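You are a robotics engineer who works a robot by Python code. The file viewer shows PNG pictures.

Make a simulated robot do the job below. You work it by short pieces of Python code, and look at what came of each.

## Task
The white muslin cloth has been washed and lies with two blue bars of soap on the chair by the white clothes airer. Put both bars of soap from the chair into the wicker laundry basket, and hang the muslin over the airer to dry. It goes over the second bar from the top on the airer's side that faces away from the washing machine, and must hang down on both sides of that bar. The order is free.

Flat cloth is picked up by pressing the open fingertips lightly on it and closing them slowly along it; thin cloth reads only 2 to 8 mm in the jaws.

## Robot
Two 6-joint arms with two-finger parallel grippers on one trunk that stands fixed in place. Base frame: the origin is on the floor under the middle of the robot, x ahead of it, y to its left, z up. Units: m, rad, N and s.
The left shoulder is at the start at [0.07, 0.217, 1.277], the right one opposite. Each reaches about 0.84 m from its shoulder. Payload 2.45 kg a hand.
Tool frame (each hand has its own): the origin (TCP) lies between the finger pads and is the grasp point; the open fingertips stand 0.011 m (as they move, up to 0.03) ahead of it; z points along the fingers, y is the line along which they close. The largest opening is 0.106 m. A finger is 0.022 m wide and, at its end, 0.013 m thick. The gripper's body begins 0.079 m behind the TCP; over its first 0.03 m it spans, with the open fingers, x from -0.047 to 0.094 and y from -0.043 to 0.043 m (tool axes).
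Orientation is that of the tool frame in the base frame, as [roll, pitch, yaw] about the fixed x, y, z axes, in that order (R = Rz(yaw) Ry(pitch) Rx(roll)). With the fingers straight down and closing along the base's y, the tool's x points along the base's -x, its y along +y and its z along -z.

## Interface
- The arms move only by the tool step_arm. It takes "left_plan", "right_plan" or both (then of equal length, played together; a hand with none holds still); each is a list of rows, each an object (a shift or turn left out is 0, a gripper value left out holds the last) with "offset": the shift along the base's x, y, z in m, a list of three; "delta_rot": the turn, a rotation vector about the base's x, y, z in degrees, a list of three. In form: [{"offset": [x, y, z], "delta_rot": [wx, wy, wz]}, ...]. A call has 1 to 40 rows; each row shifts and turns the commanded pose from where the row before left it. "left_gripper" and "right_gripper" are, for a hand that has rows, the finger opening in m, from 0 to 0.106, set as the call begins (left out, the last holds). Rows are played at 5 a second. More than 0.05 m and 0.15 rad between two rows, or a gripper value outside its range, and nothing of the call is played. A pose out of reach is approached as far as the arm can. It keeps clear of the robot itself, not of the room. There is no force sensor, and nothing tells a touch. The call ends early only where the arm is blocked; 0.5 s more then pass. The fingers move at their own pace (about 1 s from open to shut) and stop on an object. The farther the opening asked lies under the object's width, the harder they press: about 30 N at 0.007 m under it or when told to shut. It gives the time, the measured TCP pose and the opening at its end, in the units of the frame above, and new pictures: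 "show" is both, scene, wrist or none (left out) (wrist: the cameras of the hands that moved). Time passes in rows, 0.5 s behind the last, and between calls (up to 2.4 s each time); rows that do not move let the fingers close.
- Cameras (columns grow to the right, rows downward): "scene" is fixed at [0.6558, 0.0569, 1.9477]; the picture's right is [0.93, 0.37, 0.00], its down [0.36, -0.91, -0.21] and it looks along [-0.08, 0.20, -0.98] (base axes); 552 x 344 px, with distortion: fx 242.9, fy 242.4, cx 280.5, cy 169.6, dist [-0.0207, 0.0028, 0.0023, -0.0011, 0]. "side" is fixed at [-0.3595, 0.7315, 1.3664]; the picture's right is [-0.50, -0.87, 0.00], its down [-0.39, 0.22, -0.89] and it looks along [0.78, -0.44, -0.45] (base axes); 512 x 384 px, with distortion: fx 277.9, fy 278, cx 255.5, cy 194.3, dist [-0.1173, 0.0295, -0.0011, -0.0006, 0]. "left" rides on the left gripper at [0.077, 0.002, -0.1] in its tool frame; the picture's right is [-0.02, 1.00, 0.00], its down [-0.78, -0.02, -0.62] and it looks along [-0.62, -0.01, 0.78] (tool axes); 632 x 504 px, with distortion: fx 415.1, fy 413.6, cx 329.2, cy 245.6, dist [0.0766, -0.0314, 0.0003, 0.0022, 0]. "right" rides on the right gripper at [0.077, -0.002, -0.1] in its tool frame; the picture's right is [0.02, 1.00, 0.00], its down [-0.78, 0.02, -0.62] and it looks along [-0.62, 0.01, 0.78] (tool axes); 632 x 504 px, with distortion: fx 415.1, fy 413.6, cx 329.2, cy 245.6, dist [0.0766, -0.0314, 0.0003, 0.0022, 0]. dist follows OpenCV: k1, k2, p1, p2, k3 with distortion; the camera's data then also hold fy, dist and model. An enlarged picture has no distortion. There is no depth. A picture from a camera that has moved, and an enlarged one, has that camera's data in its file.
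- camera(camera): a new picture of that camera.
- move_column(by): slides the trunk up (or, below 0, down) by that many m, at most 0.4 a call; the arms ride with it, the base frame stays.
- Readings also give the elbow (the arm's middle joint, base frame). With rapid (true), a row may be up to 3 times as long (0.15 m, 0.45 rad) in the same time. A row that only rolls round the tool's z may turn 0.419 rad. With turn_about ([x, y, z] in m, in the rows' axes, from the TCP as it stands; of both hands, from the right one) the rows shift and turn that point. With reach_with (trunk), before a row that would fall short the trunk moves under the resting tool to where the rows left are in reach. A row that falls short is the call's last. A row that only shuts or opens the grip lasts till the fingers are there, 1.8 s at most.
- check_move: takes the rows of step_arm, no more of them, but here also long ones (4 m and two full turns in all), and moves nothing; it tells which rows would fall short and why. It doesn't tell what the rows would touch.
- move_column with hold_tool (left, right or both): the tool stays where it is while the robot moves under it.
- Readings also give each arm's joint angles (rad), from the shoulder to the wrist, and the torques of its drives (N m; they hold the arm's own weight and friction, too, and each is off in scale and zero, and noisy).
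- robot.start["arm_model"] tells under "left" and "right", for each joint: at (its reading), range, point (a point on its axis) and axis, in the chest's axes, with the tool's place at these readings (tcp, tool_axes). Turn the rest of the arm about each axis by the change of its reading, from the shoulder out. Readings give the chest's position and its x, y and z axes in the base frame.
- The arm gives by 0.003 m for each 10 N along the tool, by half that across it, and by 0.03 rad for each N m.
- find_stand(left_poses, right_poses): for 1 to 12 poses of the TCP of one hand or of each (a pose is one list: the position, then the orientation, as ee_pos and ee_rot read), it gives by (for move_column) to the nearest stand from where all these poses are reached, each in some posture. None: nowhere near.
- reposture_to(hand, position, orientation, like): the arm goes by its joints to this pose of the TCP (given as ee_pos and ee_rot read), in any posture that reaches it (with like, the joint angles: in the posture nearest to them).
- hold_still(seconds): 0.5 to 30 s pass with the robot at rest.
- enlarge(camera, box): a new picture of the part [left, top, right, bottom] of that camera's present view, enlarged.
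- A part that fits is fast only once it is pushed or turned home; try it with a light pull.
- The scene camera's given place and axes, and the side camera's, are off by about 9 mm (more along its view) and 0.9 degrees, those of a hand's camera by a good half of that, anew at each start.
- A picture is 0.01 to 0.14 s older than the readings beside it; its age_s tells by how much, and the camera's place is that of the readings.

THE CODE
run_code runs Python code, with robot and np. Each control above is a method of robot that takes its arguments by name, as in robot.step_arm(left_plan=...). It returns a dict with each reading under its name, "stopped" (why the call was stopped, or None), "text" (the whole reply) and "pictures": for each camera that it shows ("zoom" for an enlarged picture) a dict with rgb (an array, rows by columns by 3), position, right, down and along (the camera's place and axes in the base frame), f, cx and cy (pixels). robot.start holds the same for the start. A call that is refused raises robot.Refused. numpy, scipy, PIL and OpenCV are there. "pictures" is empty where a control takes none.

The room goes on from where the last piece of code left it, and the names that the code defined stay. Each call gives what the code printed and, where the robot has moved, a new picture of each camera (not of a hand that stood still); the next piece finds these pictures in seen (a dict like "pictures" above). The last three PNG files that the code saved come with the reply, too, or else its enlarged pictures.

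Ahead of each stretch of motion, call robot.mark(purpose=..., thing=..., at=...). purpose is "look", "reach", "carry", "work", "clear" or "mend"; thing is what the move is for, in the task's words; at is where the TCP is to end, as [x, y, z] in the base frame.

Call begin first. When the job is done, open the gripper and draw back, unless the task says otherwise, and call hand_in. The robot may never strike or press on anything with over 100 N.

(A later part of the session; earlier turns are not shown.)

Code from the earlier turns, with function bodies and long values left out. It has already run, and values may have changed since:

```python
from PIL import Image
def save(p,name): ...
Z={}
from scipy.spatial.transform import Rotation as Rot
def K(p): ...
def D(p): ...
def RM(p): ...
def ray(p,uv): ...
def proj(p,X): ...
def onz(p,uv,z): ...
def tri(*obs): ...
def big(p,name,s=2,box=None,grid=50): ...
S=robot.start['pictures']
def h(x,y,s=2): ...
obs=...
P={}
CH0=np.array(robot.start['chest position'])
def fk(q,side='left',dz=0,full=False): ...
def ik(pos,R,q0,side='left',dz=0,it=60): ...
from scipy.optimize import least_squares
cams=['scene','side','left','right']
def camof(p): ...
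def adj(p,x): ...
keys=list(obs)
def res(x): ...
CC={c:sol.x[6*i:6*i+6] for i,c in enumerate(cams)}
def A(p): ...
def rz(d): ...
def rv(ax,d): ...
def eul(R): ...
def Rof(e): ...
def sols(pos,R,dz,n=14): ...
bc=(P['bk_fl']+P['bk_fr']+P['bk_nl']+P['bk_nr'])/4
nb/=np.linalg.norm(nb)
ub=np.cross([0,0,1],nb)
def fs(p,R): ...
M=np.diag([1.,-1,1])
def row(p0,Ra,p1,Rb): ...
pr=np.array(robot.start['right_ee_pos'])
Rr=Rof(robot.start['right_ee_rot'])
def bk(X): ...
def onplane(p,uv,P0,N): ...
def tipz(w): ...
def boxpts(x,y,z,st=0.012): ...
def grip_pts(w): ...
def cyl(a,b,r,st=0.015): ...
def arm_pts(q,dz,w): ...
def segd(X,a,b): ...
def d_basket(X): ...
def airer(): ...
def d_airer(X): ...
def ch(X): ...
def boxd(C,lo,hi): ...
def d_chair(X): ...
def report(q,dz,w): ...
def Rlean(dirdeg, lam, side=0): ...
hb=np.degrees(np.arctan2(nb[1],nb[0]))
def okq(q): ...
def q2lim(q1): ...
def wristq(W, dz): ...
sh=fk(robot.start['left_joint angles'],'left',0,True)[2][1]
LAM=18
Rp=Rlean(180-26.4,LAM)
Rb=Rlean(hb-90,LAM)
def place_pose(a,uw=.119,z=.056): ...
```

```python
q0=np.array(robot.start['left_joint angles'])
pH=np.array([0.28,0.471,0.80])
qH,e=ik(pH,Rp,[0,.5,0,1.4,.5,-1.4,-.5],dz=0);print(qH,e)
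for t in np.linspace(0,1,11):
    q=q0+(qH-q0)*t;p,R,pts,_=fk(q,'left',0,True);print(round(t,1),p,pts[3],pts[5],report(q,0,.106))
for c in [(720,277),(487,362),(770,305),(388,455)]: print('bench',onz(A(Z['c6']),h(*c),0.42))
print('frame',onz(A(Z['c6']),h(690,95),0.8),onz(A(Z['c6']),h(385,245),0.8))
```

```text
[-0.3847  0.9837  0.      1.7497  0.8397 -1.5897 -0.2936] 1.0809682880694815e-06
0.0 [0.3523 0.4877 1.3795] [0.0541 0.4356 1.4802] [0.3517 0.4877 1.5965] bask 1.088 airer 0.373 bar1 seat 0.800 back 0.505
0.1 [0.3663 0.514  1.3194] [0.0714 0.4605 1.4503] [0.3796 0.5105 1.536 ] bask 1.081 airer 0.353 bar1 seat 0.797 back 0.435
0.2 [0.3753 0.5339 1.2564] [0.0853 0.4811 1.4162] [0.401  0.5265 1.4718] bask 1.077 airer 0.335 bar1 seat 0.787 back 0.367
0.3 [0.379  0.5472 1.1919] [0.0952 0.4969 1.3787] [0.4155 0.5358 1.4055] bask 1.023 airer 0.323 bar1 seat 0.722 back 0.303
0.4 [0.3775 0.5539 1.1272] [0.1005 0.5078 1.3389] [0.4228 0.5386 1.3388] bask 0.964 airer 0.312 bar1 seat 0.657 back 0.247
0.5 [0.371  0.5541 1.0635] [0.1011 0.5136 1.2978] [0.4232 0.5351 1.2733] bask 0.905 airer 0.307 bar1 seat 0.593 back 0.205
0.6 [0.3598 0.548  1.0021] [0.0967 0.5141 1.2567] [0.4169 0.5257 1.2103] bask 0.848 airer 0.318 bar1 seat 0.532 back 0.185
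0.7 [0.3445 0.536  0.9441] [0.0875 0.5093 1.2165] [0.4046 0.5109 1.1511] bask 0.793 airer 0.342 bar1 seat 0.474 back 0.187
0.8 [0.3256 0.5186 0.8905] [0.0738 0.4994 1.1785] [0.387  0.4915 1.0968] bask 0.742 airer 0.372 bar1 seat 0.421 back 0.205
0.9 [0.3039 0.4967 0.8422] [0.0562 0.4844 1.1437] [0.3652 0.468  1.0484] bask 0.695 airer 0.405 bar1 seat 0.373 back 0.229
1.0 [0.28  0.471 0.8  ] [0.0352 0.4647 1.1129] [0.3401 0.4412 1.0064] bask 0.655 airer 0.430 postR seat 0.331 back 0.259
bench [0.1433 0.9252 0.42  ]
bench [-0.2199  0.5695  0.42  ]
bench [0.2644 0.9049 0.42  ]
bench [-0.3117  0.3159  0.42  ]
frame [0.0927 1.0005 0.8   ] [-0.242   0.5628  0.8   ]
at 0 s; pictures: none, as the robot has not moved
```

```python
L=lambda v:[float(x) for x in v]
robot.mark(purpose='reach',thing='first bar of soap',at=[0.28,0.471,0.493])
r=robot.reposture_to(hand='left',position=L(pH),orientation=L(eul(Rp)),like=L(qH));print(r['text'])
H={}
if not r['stopped']:
    H['a']=robot.camera(camera='left')['pictures']['left']
    r=robot.move_column(by=-0.2);print(r['text'])
    H['b']=robot.camera(camera='left')['pictures']['left']
    big(H['a'],'a.png');big(H['b'],'b.png')
```

```text
time_s: 3.7
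left_ee_pos: [0.2793, 0.4711, 0.7999]
left_ee_rot: [-3.139, -0.314, 2.681]
left_width: 0.1058
left_joint angles: [-0.408, 1.011, 0.0, 1.765, 0.864, -1.571, -0.276]
left_joint torques: [7.13, 8.14, -0.45, 3.45, -0.19, -0.67, -0.1]
left_elbow: [0.0344, 0.4692, 1.1191]
right_ee_pos: [0.6415, -0.2161, 1.0256]
right_ee_rot: [-3.139, -0.003, -3.14]
right_width: 0.1058
right_joint angles: [0.979, 0.0, 0.0, 1.03, 0.0, -2.007, 0.0]
right_joint torques: [21.11, 2.72, 1.72, 8.4, 0.19, 0.02, 0.09]
right_elbow: [0.3306, -0.2153, 1.1347]
trunk travel left (down, up): [-0.75, 0.19]
chest position: [0.0033, 0.0017, 1.276]
chest axes: [[1.0, 0.0, -0.0028], [0.0, 1.0, -0.0011], [0.0028, 0.0011, 1.0]]
time_s: 6.7
left_ee_pos: [0.2802, 0.4701, 0.6014]
left_ee_rot: [-3.141, -0.313, 2.68]
left_width: 0.1058
left_joint angles: [-0.403, 1.007, 0.0, 1.763, 0.86, -1.574, -0.279]
left_joint torques: [8.2, 8.35, -0.23, 3.19, -0.17, -0.63, -0.21]
left_elbow: [0.0343, 0.4675, 0.92]
right_ee_pos: [0.6416, -0.216, 0.8276]
right_ee_rot: [-3.139, -0.003, -3.14]
right_width: 0.1058
right_joint angles: [0.981, 0.0, 0.0, 1.028, 0.0, -2.007, 0.0]
right_joint torques: [20.25, 3.44, 1.3, 8.03, 0.1, 0.07, -0.07]
right_elbow: [0.334, -0.2171, 0.9353]
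trunk travel left (down, up): [-0.55, 0.39]
chest position: [0.0022, -0.0001, 1.076]
chest axes: [[1.0, 0.0, -0.0027], [0.0, 1.0, -0.0011], [0.0027, 0.0011, 1.0]]
at 7 s; pictures: scene, right, left, side, a.png, b.png
```

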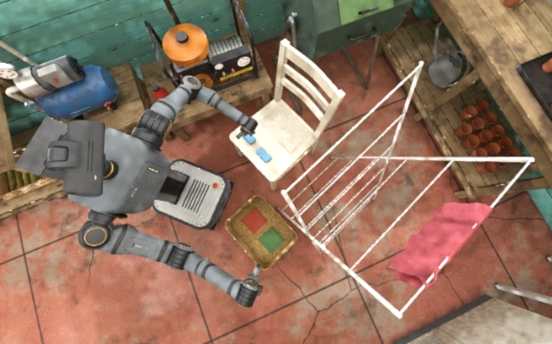

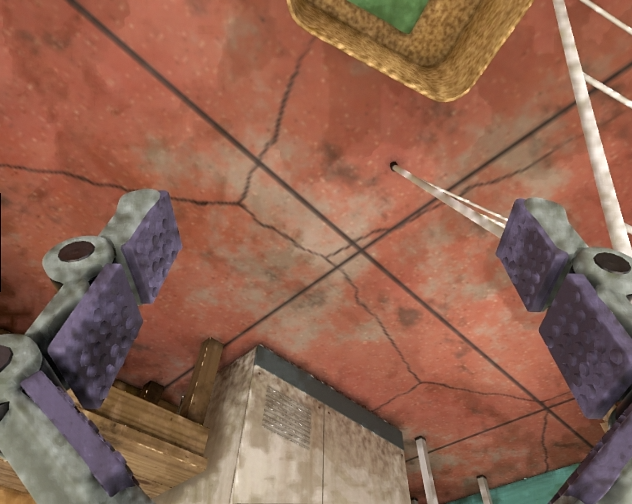

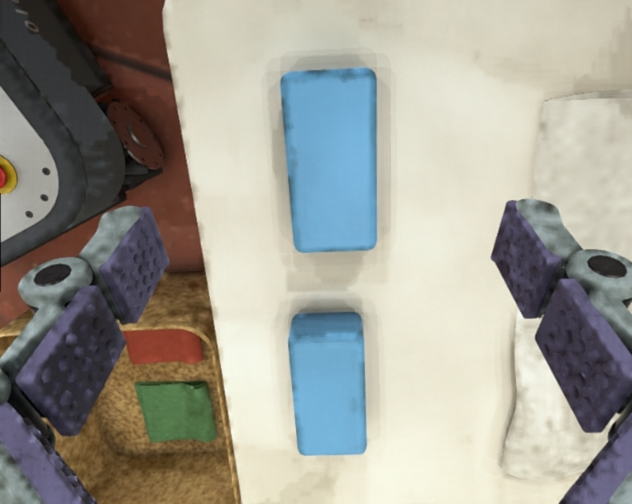

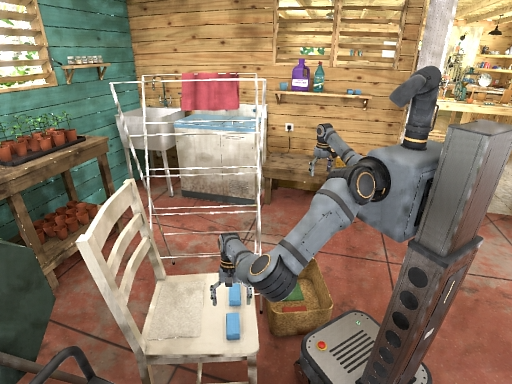

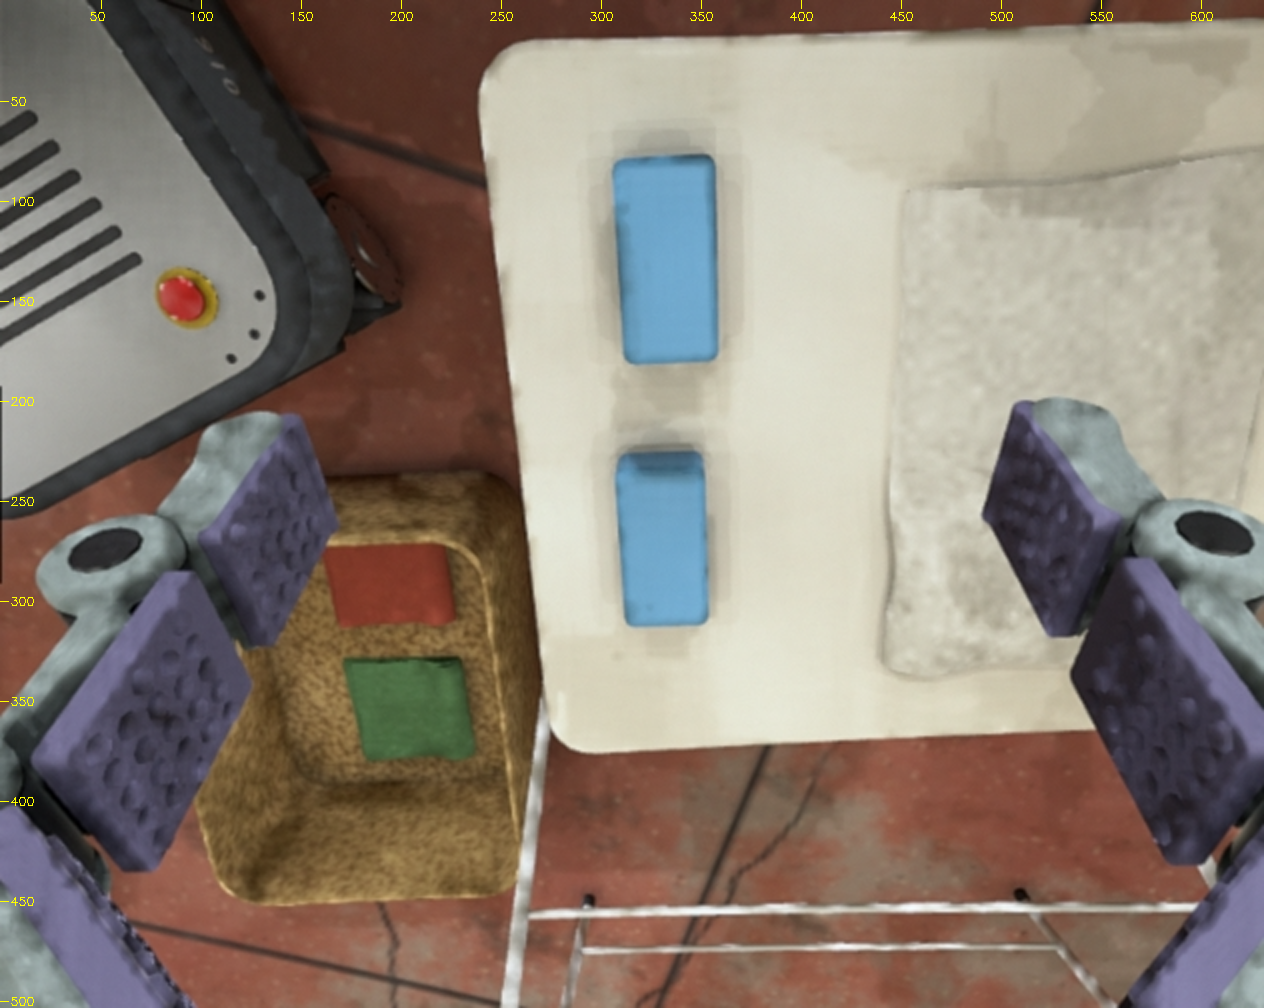

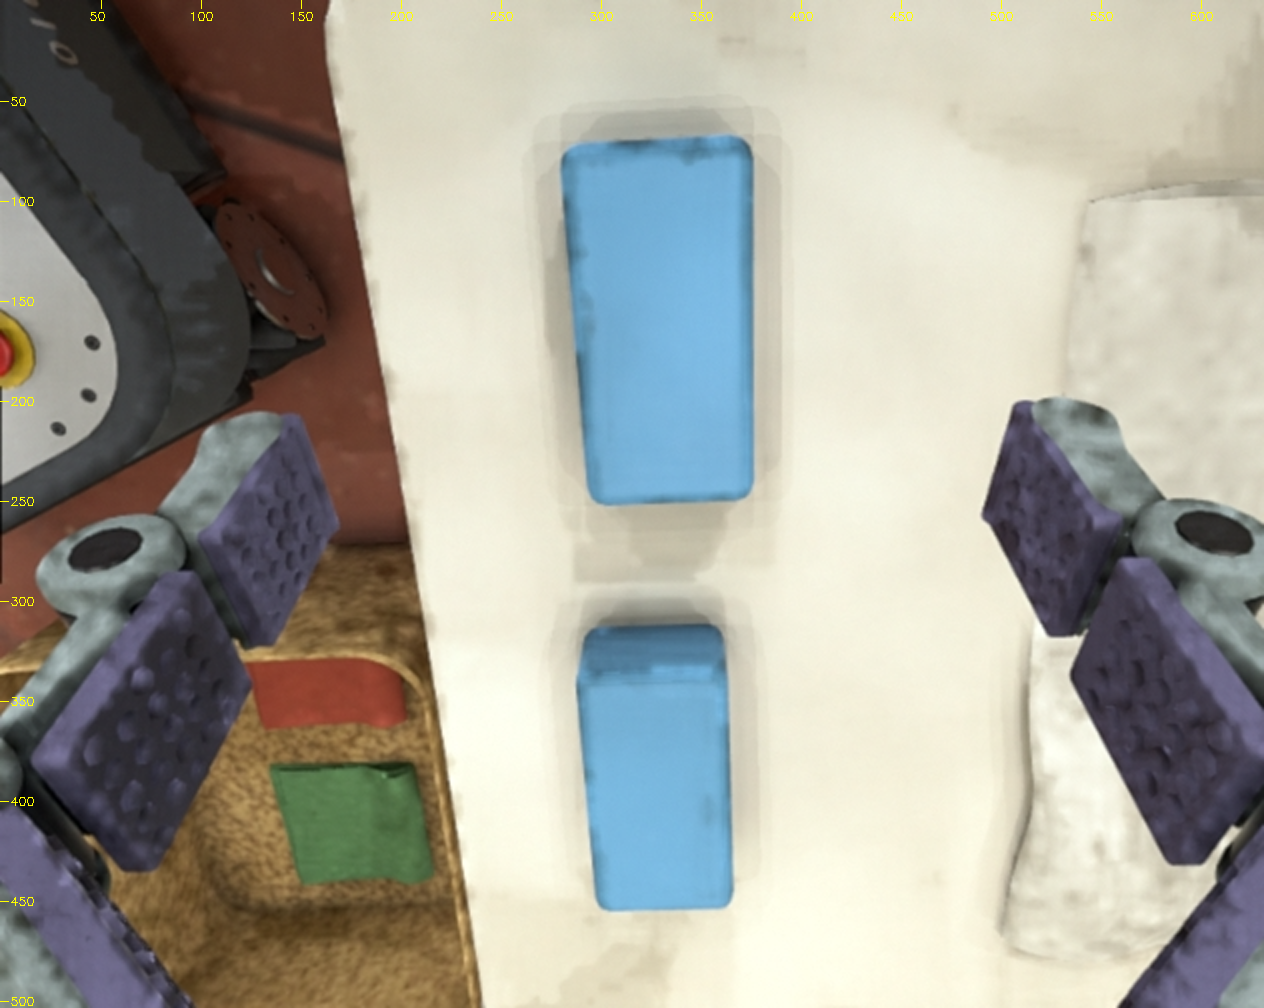

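```python
def camof(p):
    if 'cam' in p: return p['cam']
    return min(cams,key=lambda c:np.linalg.norm(S[c]['position']-p['position']))
for k in H:H[k]['cam']='left'
def adj(p,x):
    B=RM(p).T;R=Rot.from_rotvec(B@x[3:]).as_matrix();q=dict(p)
    q['position']=p['position']+B@x[:3]
    for k in('right','down','along'):q[k]=R@p[k]
    return q
obs['soapA']+= [(H['a'],h(667,261)),(H['b'],h(665,332))]
obs['soapB']+= [(H['a'],h(663,549)),(H['b'],h(660,795))]
obs['cloth_c2']+=[(H['a'],h(904,190)),(H['b'],h(1089,201))]
obs['cloth_c1']+=[(H['a'],h(881,668)),(H['b'],h(1001,945))]
obs['estop']+=[(H['a'],h(180,298))]
obs['foot_farR']+=[(H['a'],h(589,900))]
obs['foot_farL']+=[(H['a'],h(1020,893))]
obs['green_a']+=[(H['a'],h(343,659)),(H['b'],h(270,765))]
obs['green_b']+=[(H['a'],h(364,760)),(H['b'],h(300,883))]
obs['seat_fr']+=[(H['a'],h(560,741))]
obs['seat_nr']+=[(H['a'],h(492,57))]
obs['bk_nl']+=[(H['a'],h(474,555)),(H['b'],h(409,673))]
obs['bk_fl']+=[(H['a'],h(512,885))]
obs['bk_fr']+=[(H['a'],h(226,893))]
def bundle():
    global keys,CC
    keys=list(obs)
    pre=[[(cams.index(camof(p)),RM(p).T,np.array(p['position']),RM(p)@ray(p,uv)[1]) for p,uv in obs[k]] for k in keys]
    def res(x):
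        r=[];Rs=[Rot.from_rotvec(x[6*i+3:6*i+6]).as_matrix() for i in range(4)]
        for i in range(4):
            s=1 if i<2 else .55
            r+=list(x[6*i:6*i+3]/(0.006*s))+list(x[6*i+3:6*i+6]/(0.009*s))
        for j,k in enumerate(keys):
            X=x[24+3*j:27+3*j];sg=0.006 if k[:2] in('bk','se') or k=='green' else 0.0025
            for i,B,o,d in pre[j]:
                v=X-o-B@x[6*i:6*i+3];r+=list(np.cross(v/np.linalg.norm(v),B@Rs[i]@d)/sg)
            if k.startswith('foot'): r.append((X[2]-0.008)/0.005)
        return np.array(r)
    x0=np.r_[np.zeros(24),np.concatenate([tri(*obs[k])[0] for k in keys])]
    sol=least_squares(res,x0,loss='soft_l1',x_scale=0.01,max_nfev=40)
    CC={c:sol.x[6*i:6*i+6] for i,c in enumerate(cams)}
    for c in cams: print(c,CC[c][:3],np.degrees(CC[c][3:]))
    for j,k in enumerate(keys):
        P[k]=sol.x[24+3*j:27+3*j];print(k,P[k],tri(*[(A(p),uv) for p,uv in obs[k]])[1])
bundle()
tp=np.array(r['left_ee_pos']);tR=Rof(r['left_ee_rot'])
F=np.array([[x,y,.011] for y in(-.0529,.0529) for x in(.011,-.011)])@tR.T+tp
print(proj(H['b'],F)*2,proj(A(H['b']),F)*2)
print('B bottom',tri((A(H['a']),h(660,451)),(A(H['b']),h(653,625)),(A(Z['s6']),h(140,449))))
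```

```text
scene [-0.0013 -0.0031 -0.0049] [-0.13    0.1736 -0.3874]
side [-0.0026 -0.0006  0.0008] [-0.3929 -0.3572 -0.4057]
left [-0.0038 -0.0064 -0.0002] [ 0.0185  0.0498 -0.1649]
right [ 0.0008 -0.0004 -0.0003] [0.0745 0.1144 0.0275]
top_near_R [0.6338 0.137  1.2831] [0.0002, 0.0002]
top_near_L [0.8847 0.6815 1.284 ] [0.0002, 0.0002]
bar2_R [0.7082 0.1034 1.0508] [0.0024, 0.0024]
bar2_L [0.9589 0.6441 1.0512] [0.0018, 0.003, 0.0012]
bar3_R [0.7824 0.0686 0.8187] [0.0003, 0.0003]
bar3_L [1.0298 0.6096 0.8185] [0.0022, 0.0023, 0.0009]
far_top_L [1.2746 0.5007 1.2824] [0.0002, 0.0002]
far2_L [1.1952 0.537  1.0487] [0.0011, 0.0013, 0.0008]
foot_farR [ 1.0357 -0.0478  0.0071] [0.0012, 0.0021, 0.0003, 0.0003, 0.0006]
foot_farL [1.285  0.4947 0.0078] [0.0016, 0.0026, 0.0004, 0.002]
foot_nearR [0.6038 0.1511 0.0077] [0.0007, 0.0009, 0.0015]
cloth_c1 [0.5542 0.4779 0.4614] [0.0007, 0.0019, 0.0011, 0.0017, 0.0006]
cloth_c2 [0.2969 0.5958 0.4605] [0.0009, 0.002, 0.0026, 0.0004]
cloth_c3 [0.369  0.7744 0.4632] [0.0012, 0.0012]
cloth_c4 [0.6288 0.6538 0.4605] [0.0023, 0.0012, 0.0031]
soapA [0.2695 0.4738 0.4893] [0.0014, 0.0018, 0.0006, 0.0011]
soapB [0.4085 0.4    0.4885] [0.0016, 0.0018, 0.001, 0.0012]
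post_top [0.6971 0.6937 0.945 ] [0.0011, 0.0013, 0.0006]
green [ 0.6454 -0.0912  0.017 ] [0.0029, 0.0029, 0.0052]
bk_fl [ 0.8108 -0.0007  0.195 ] [0.0039, 0.0032, 0.0041, 0.0044, 0.0015]
bk_fr [ 0.6786 -0.2778  0.1998] [0.0023, 0.006, 0.0072, 0.0092]
bk_nr [ 0.3136 -0.1065  0.1958] [0.001, 0.001]
bk_nl [0.4476 0.1718 0.1965] [0.0015, 0.0086, 0.0052, 0.0046]
estop [0.1424 0.1185 0.2625] [0.0018, 0.0023, 0.0017]
seat_fr [0.5189 0.2651 0.4503] [0.0022, 0.0022, 0.0037, 0.0035]
seat_nr [0.1452 0.4381 0.4442] [0.0017, 0.0013, 0.0017]
green_a [ 0.5514 -0.1291  0.0091] [0.0004, 0.0008, 0.0014, 0.0008, 0.002]
green_b [ 0.6888 -0.1868  0.0144] [0.0007, 0.0028, 0.0016, 0.0023, 0.0019]
[[305.2574 393.3866]
 [342.4659 503.0952]
 [993.7822 380.8872]
 [963.3098 493.2096]] [[ 330.1188  433.9477]
 [ 364.2118  539.4917]
 [1017.891   423.8899]
 [ 984.9502  531.9558]]
B bottom (array([0.364 , 0.4204, 0.4597]), [0.0009, 0.0002, 0.0007])
at 7 s; pictures: none, as the robot has not moved
```

```python
from scipy.spatial.transform import Slerp
st={'p':np.array(r['left_ee_pos']),'R':Rof(r['left_ee_rot']),'r':r}
def upd(r):
    st['r']=r;st['p']=np.array(r['left_ee_pos']);st['R']=Rof(r['left_ee_rot']);st['q']=np.array(r['left_joint angles']);st['dz']=r['chest position'][2]-CH0[2]
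    print('t',r['time_s'],'stop',r['stopped'],'p',st['p'],'rot',r['left_ee_rot'],'w',r['left_width'],'q',st['q'],'tq',r['left_joint torques'],'dz %.3f'%st['dz'])
    if r['stopped'] or 'short' in r['text']: print(r['text'])
    return r
upd(r)
def path(wps,v=0.04,wr=0.12,ease=True,start=None,smooth=0):
    """poses sampled along waypoints [(p,R),..] from the present pose, eased at both ends"""
    W=[start or (st['p'],st['R'])]+[(np.array(p,float),R) for p,R in wps]
    c=[max(np.linalg.norm(b[0]-a[0])/v,Rot.from_matrix(b[1]@a[1].T).magnitude()/wr,1e-6) for a,b in zip(W,W[1:])]
    s=np.r_[0,np.cumsum(c)];T=s[-1]
    n=int(np.ceil(T))+(2 if ease else 0);w=np.ones(n)
    if ease and n>=4: w[[0,-1]]=.35;w[[1,-2]]=.75
    t=np.minimum(np.r_[0,np.cumsum(w)]/w.sum()*T,T)
    sl=Slerp(s,Rot.from_matrix([x[1] for x in W]));Pp=np.array([x[0] for x in W])
    ps=np.c_[[np.interp(t,s,Pp[:,i]) for i in range(3)]].T
    for _ in range(smooth): ps[1:-1]=.25*ps[:-2]+.5*ps[1:-1]+.25*ps[2:]
    return list(zip(ps,sl(t).as_matrix()))
def rows(ps): return [row(a[0],a[1],b[0],b[1]) for a,b in zip(ps,ps[1:])]
def sim(ps,dz=None,q=None,w=.06,every=2):
    q=st['q'].copy() if q is None else q;dz=st['dz'] if dz is None else dz
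    for i,(p,R) in enumerate(ps):
        q,e=ik(p,R,q,dz=dz)
        if i%every==0 or i==len(ps)-1: print(i,p.round(3),q.round(2),'e%.3f m%.2f'%(e,q[1]-q2lim(q[0])),report(q,dz,w))
    return q
def go(ps,g=None,show='none',**k):
    kw=dict(left_plan=rows(ps),show=show,**k)
    if g is not None: kw['left_gripper']=g
    return upd(robot.step_arm(**kw))
Z0={'offset':[0,0,0],'delta_rot':[0,0,0]}
def grip(g,n=1,show='none'): return upd(robot.step_arm(left_plan=[Z0]*n,left_gripper=g,show=show))
ps=path([([0.275,0.471,0.495],Rp)],v=0.03)
print(robot.check_move(left_plan=rows(ps))['text'])
go(ps,g=0.08)
grip(0.0)
```

```text
t 6.7 stop None p [0.2802 0.4701 0.6014] rot [-3.141, -0.313, 2.68] w 0.1058 q [-0.403  1.007  0.     1.763  0.86  -1.574 -0.279] tq [8.2, 8.35, -0.23, 3.19, -0.17, -0.63, -0.21] dz -0.200
every row is in reach
t 8.4 stop None p [0.2746 0.4709 0.4934] rot [-3.137, -0.315, 2.678] w 0.0799 q [-0.236  0.639  0.     1.41   0.506 -1.477 -0.525] tq [7.11, 7.31, -0.36, 4.55, -0.27, -0.41, -0.12] dz -0.200
t 9.7 stop None p [0.2748 0.4706 0.4932] rot [-3.136, -0.318, 2.676] w 0.0497 q [-0.234  0.637  0.     1.408  0.504 -1.478 -0.527] tq [6.91, 7.68, -0.23, 3.96, -0.13, -0.6, -0.19] dz -0.200
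at 10 s; pictures: scene, left, side
```

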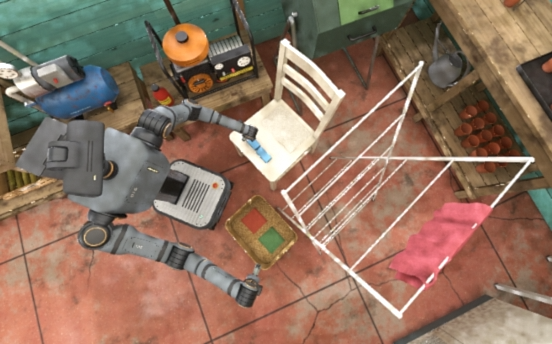

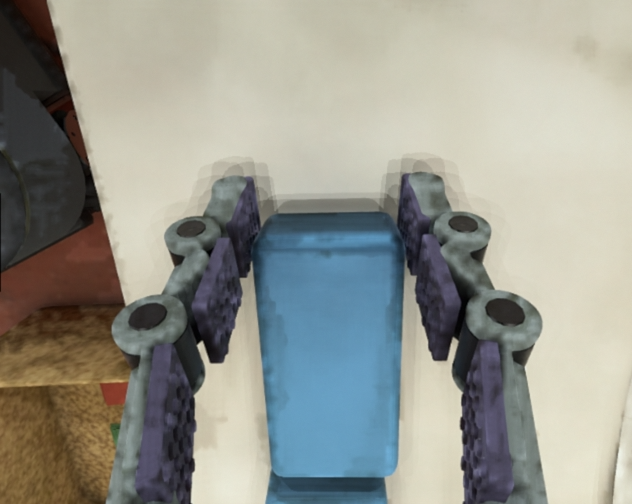

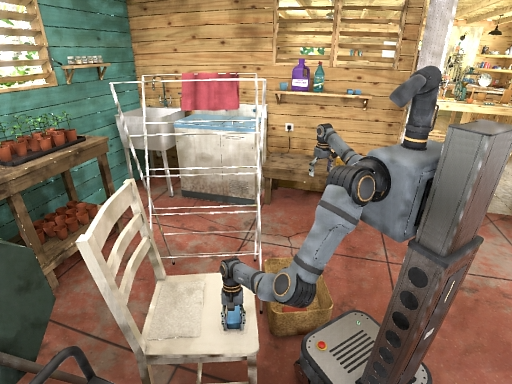

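```python
p=seen['left'];p['cam']='left';H['c']=p
print(p['position'],p['along'],p['age_s'])
for c,z in [((328,235),.489),((334,477),.489),((326,212),.458),((256,250),.487),((404,250),.487)]: print(c,onz(A(p),c,z),onz(p,c,z))
F=np.array([[x,y,z] for y in(-.025,.025) for x in(.011,-.011) for z in (.0297,.005)])@st['R'].T+st['p']
print(proj(p,F))
z1=robot.enlarge(camera='side',box=[190,270,280,350])['pictures']['zoom'];big(z1,'a.png')
z2=robot.enlarge(camera='scene',box=[215,105,305,175])['pictures']['zoom'];big(z2,'b.png')
big(p,'c.png')
```

```text
[0.2387 0.4923 0.6128] [ 0.3031 -0.17   -0.9376] 0.023
(328, 235) [0.2677 0.4711 0.489 ] [0.2754 0.4712 0.489 ]
(334, 477) [0.3562 0.4273 0.489 ] [0.3653 0.4264 0.489 ]
(326, 212) [0.2683 0.4694 0.458 ] [0.2759 0.4696 0.458 ]
(256, 250) [0.2622 0.4479 0.487 ] [0.2698 0.4477 0.487 ]
(404, 250) [0.2838 0.4898 0.487 ] [0.2918 0.4902 0.487 ]
[[252.3354 162.116 ]
 [240.5744 200.6969]
 [260.3764 214.9681]
 [250.812  256.9401]
 [398.0276 159.2681]
 [408.7697 197.6489]
 [392.9617 212.6271]
 [402.0538 254.4983]]
at 10 s; pictures: a.png, b.png, c.png
```

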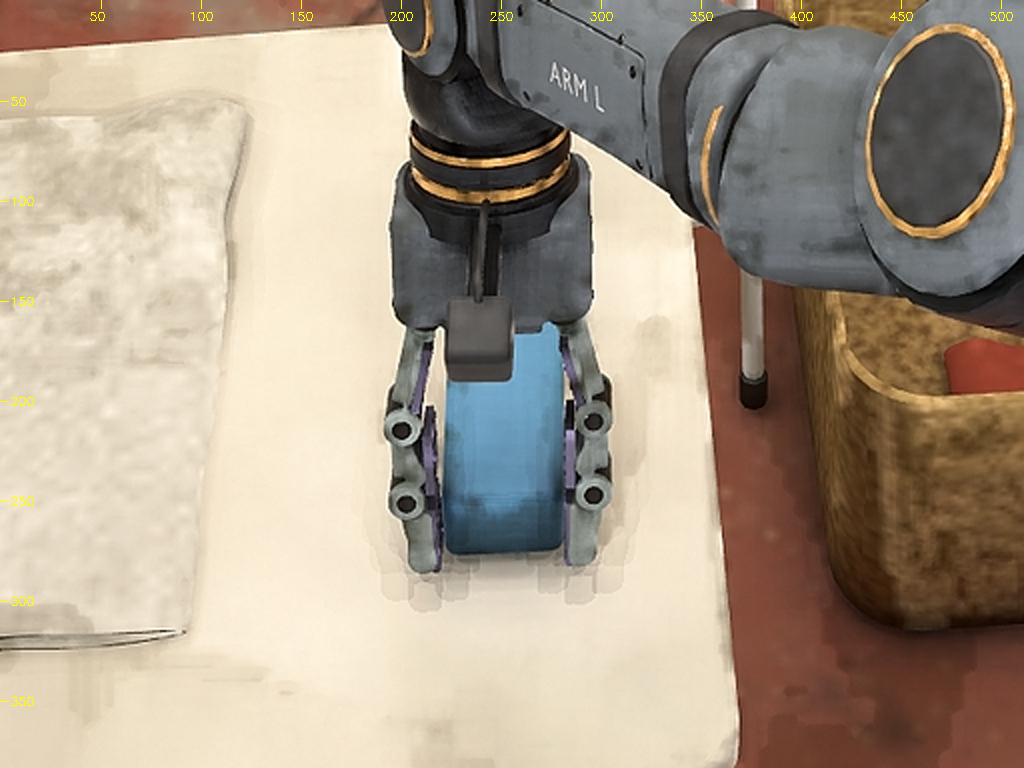

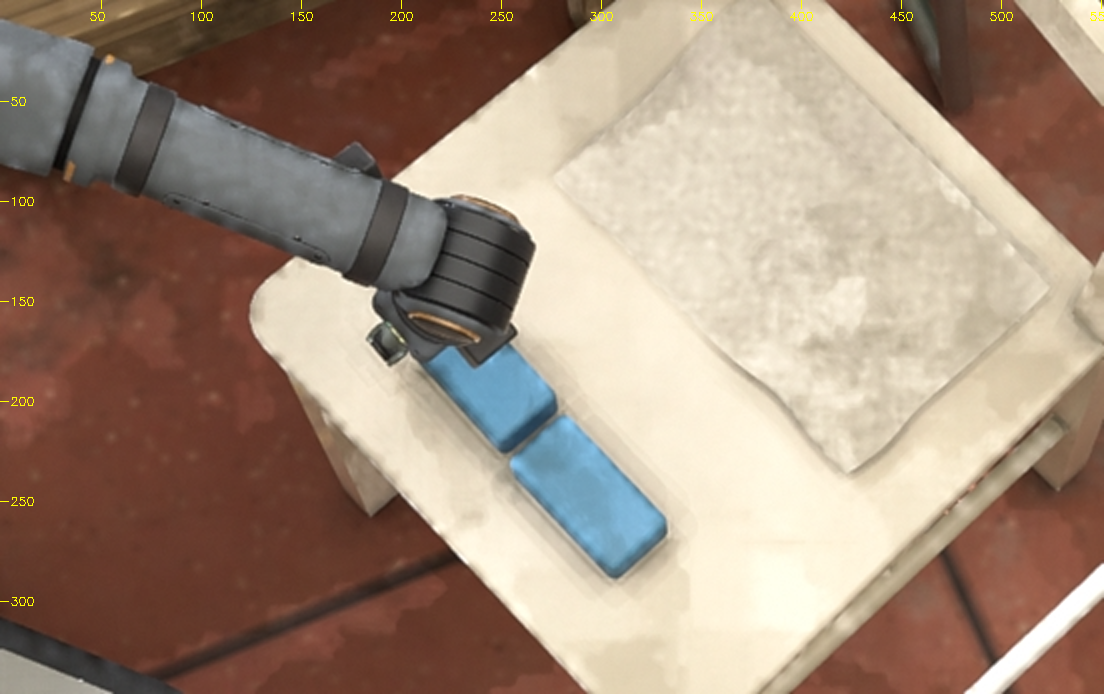

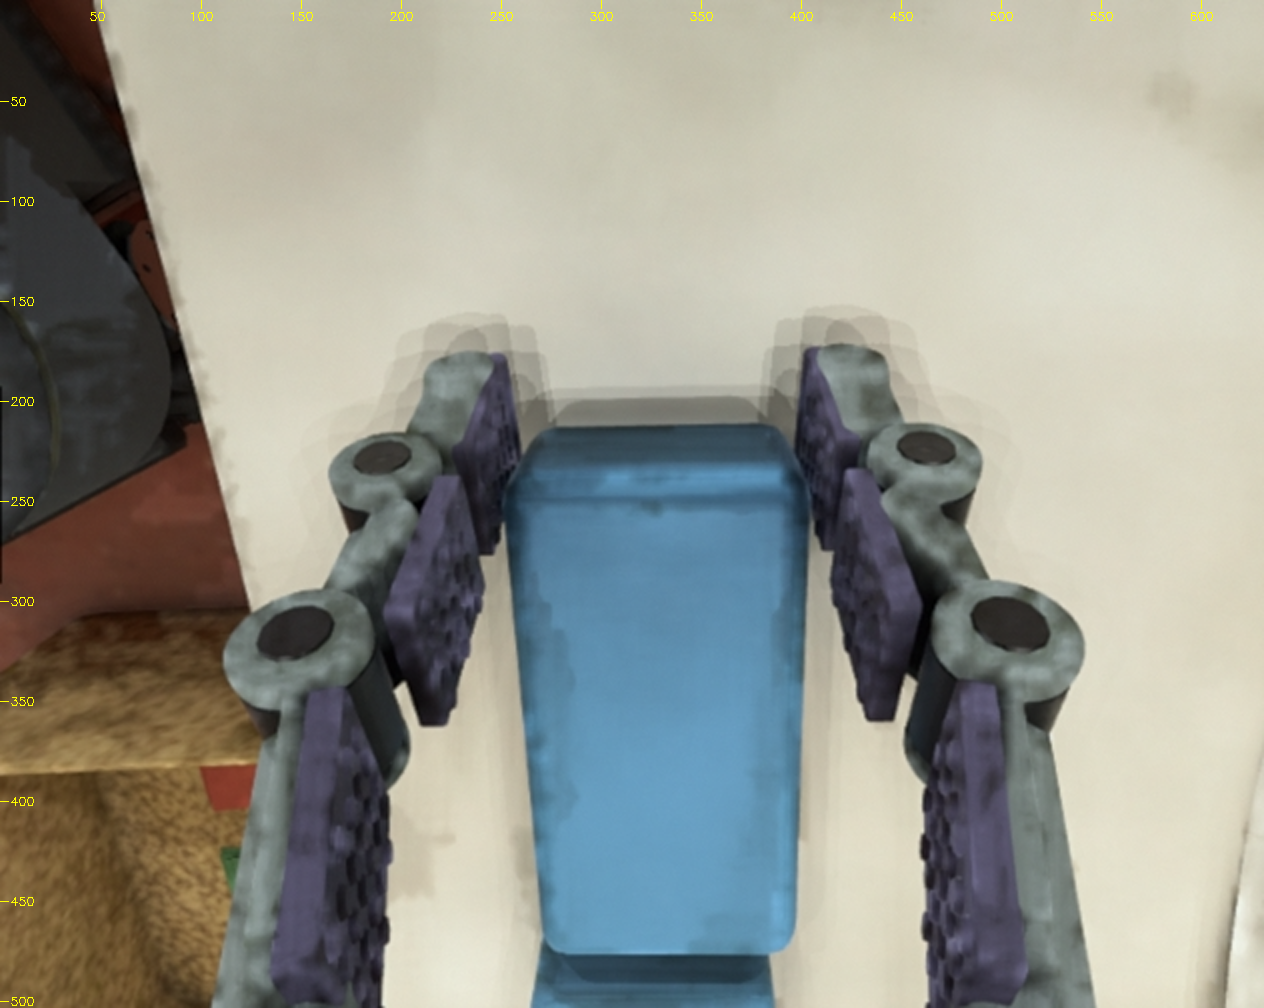

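```python
r=robot.camera(camera='left');print(r['text']);p=r['pictures']['left'];p['cam']='left'
print(np.abs(p['rgb'].astype(float)-H['c']['rgb']).mean())
z3=robot.enlarge(camera='left',box=[200,140,460,340])['pictures']['zoom'];big(z3,'a.png')
z2=robot.enlarge(camera='scene',box=[215,105,305,175])['pictures']['zoom'];big(z2,'b.png')
z4=robot.enlarge(camera='side',box=[200,295,270,350])['pictures']['zoom'];big(z4,'c.png')
print(onz(A(z2),h(588,496),.489),onz(A(z2),h(532,423),.489),onz(A(z2),h(537,438),.489))
```

```text
taken
9.125278363806844
[0.4085 0.3971 0.489 ] [0.3566 0.4281 0.489 ] [0.3635 0.4201 0.489 ]
at 10 s; pictures: a.png, b.png, c.png
```

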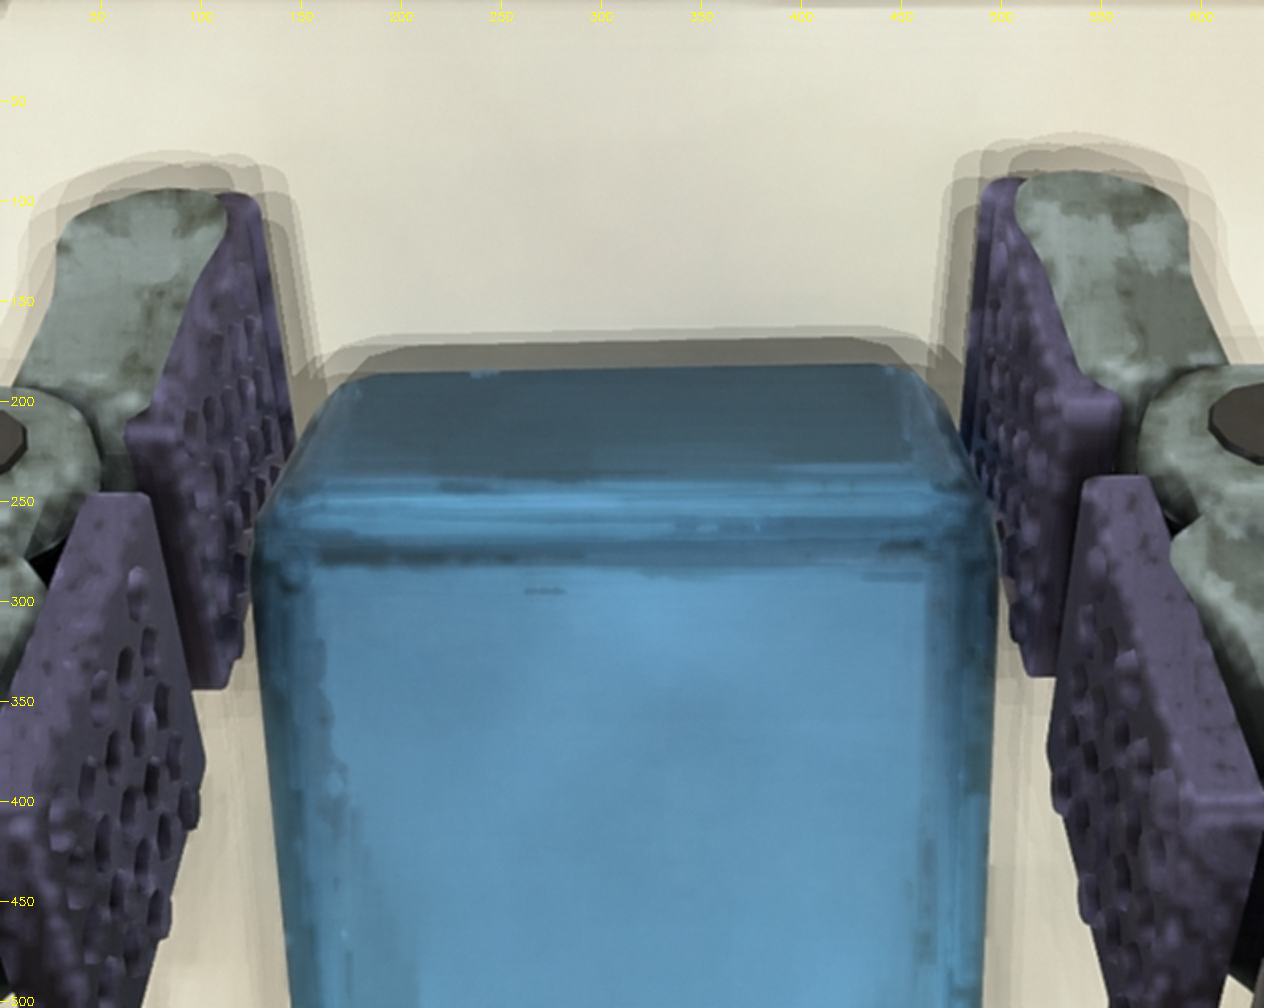

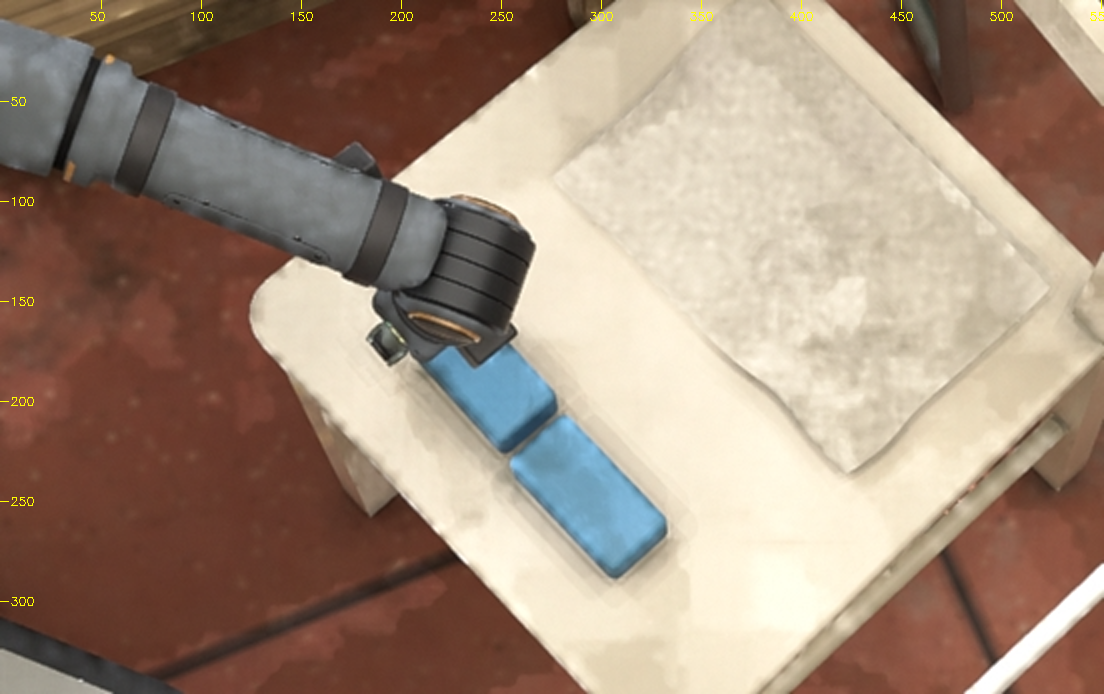

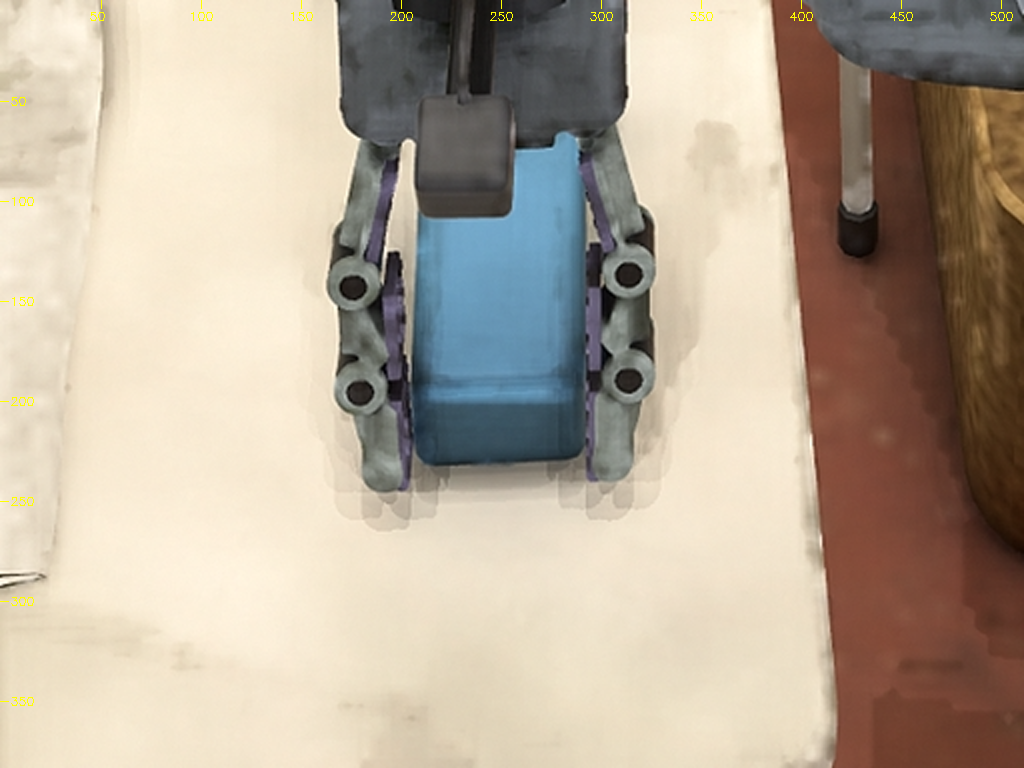

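```python
ns=np.array([np.cos(np.radians(-26.4)),np.sin(np.radians(-26.4)),0])
tgt=st['p']+0.050*ns;tgt[2]=0.4945
robot.mark(purpose='mend',thing='first bar of soap',at=L(tgt))
grip(0.068)
r=go(path([(tgt,Rp)],v=0.025),show='wrist');H['d']=r['pictures']['left']
r=grip(0.0465,show='wrist');H['e']=r['pictures']['left']
Image.fromarray(np.hstack([H['d']['rgb'],H['e']['rgb']])).save('a.png')
```

```text
t 11.1 stop None p [0.2747 0.4721 0.4931] rot [-3.133, -0.316, 2.679] w 0.0684 q [-0.23   0.637  0.     1.405  0.504 -1.478 -0.531] tq [8.16, 7.23, -0.49, 4.07, -0.28, -0.49, -0.18] dz -0.200
t 12.7 stop None p [0.3206 0.4481 0.4956] rot [3.14, -0.317, 2.681] w 0.0684 q [-0.073  0.517  0.     1.326  0.363 -1.548 -0.559] tq [10.55, 6.51, -0.36, 4.79, -0.24, -0.49, -0.18] dz -0.200
t 13.9 stop None p [0.3204 0.4481 0.4956] rot [3.132, -0.314, 2.682] w 0.0499 q [-0.082  0.52   0.     1.337  0.363 -1.541 -0.553] tq [10.01, 6.41, -0.57, 4.61, -0.36, -0.83, -0.2] dz -0.200
at 14 s; pictures: scene, left, side, a.png
```

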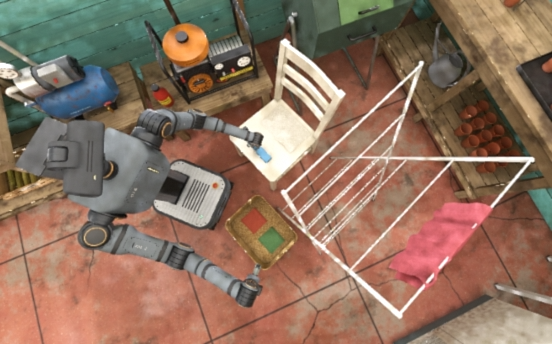

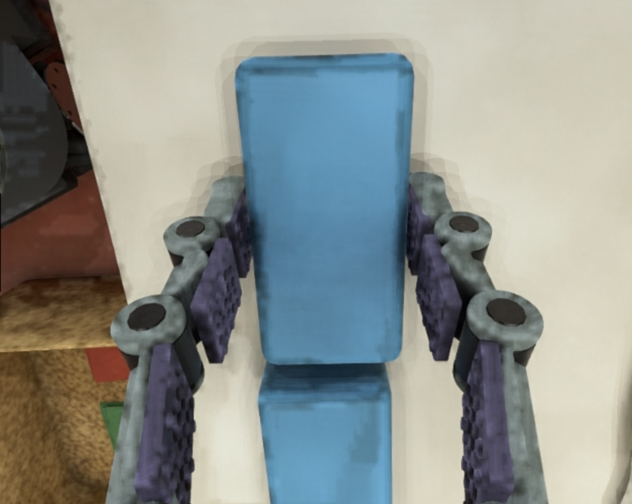

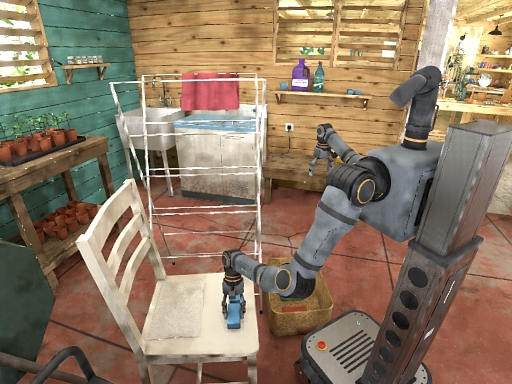

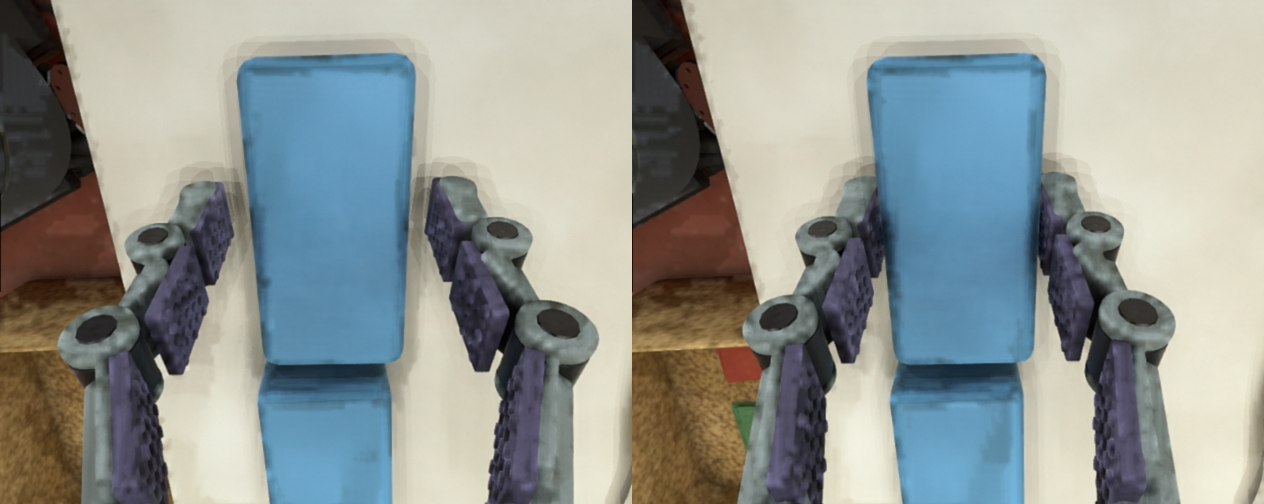

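```python
bc_old=bc.copy()
bc=(P['bk_fl']+P['bk_fr']+P['bk_nl']+P['bk_nr'])/4;print(bc,bc_old)
pA=place_pose(-.045);print(pA)
robot.mark(purpose='carry',thing='first bar of soap',at=L(pA))
r=go(path([(st['p']+[-0.002,0,0.06],Rp)],v=0.03),show='wrist');H['f']=r['pictures']['left']
hov=pA+[0,0,0.495]
ps=path([([0.44,0.22,0.56],Rlean(180-26.4+50,LAM)),(hov,Rb)],v=0.035,wr=0.12,smooth=2)
sim(ps)
print(robot.check_move(left_plan=rows(ps))['text'])
```

```text
[ 0.5627 -0.0533  0.1968] [ 0.5649 -0.0535  0.1975]
[0.5436 0.0127 0.056 ]
t 15.8 stop None p [0.3185 0.4486 0.5563] rot [-3.136, -0.311, 2.678] w 0.0499 q [-0.161  0.658  0.     1.56   0.522 -1.679 -0.466] tq [9.45, 7.99, -0.25, 4.91, -0.19, -0.59, -0.2] dz -0.200
0 [0.318 0.449 0.556] [-0.15  0.65  0.    1.55  0.52 -1.69 -0.47] e0.000 m0.82 bask 0.424 airer 0.462 postR seat 0.071 back 0.257
2 [0.337 0.414 0.557] [-0.07  0.54  0.    1.53  0.44 -1.76 -0.37] e0.000 m0.71 bask 0.398 airer 0.429 postR seat 0.072 back 0.280
4 [0.365 0.36  0.558] [ 0.04  0.39  0.    1.48  0.35 -1.84 -0.16] e0.000 m0.56 bask 0.364 airer 0.381 postR seat 0.073 back 0.312
6 [0.396 0.303 0.559] [ 0.15  0.25  0.    1.42  0.27 -1.88  0.06] e0.000 m0.42 bask 0.339 airer 0.333 postR seat 0.074 back 0.338
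8 [0.426 0.246 0.559] [ 0.24  0.12  0.    1.33  0.21 -1.87  0.3 ] e0.000 m0.29 bask 0.327 airer 0.289 postR seat 0.076 back 0.366
10 [0.456 0.189 0.559] [ 0.32  0.01  0.    1.22  0.17 -1.81  0.53] e0.000 m0.18 bask 0.325 airer 0.250 postR seat 0.096 back 0.397
12 [0.484 0.131 0.556] [ 0.41 -0.09  0.    1.08  0.14 -1.72  0.77] e0.000 m0.09 bask 0.322 airer 0.217 postR seat 0.131 back 0.433
14 [0.513 0.074 0.554] [ 0.52 -0.17  0.    0.89  0.12 -1.59  1.02] e0.000 m0.04 bask 0.325 airer 0.194 postR seat 0.173 back 0.474
16 [0.536 0.028 0.552] [ 0.64 -0.23  0.    0.68  0.11 -1.43  1.23] e0.000 m0.02 bask 0.332 airer 0.183 postR seat 0.212 back 0.510
17 [0.544 0.013 0.551] [ 0.7  -0.25  0.    0.57  0.12 -1.37  1.28] e0.000 m0.03 bask 0.335 airer 0.178 fpostR seat 0.222 back 0.522
every row is in reach
at 16 s; pictures: scene, left, side
```

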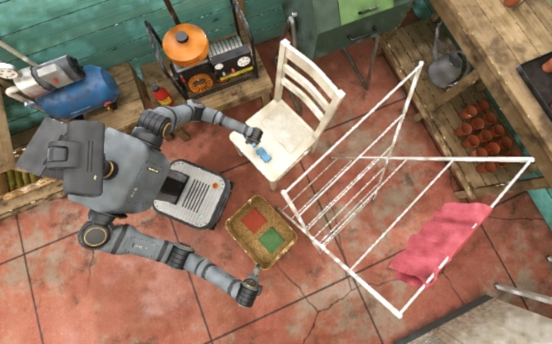

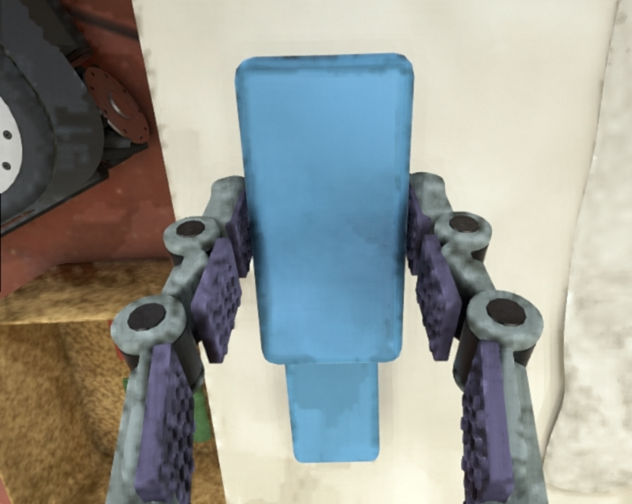

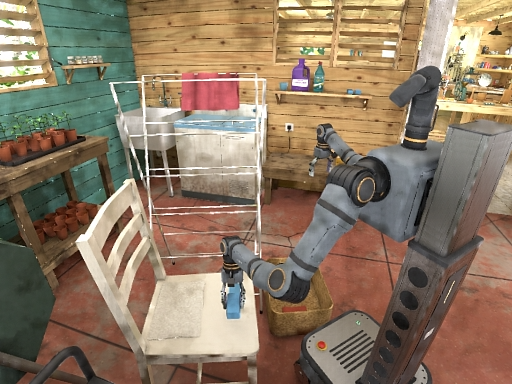

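```python
r=go(ps,show='wrist');H['g']=r['pictures']['left'];H['g']['cam']='left'
if not r['stopped'] and r['left_width']>0.048:
    r=upd(robot.move_column(by=-0.27))
    H['h']=robot.camera(camera='left')['pictures']['left'];H['h']['cam']='left'
    big(H['g'],'a.png');big(H['h'],'b.png')
```

```text
t 19.9 stop None p [0.5437 0.0105 0.5501] rot [3.14, -0.318, -2.002] w 0.0499 q [ 0.686 -0.25   0.     0.588  0.117 -1.374  1.279] tq [23.12, -3.26, -0.44, 6.31, 0.43, -0.19, -0.12] dz -0.199
t 23.9 stop None p [0.5431 0.0111 0.2808] rot [3.14, -0.318, -2.002] w 0.0499 q [ 0.693 -0.25   0.     0.576  0.117 -1.368  1.279] tq [23.1, -3.25, -0.23, 6.13, 0.44, -0.12, -0.15] dz -0.468
at 24 s; pictures: scene, right, left, side, a.png, b.png
```

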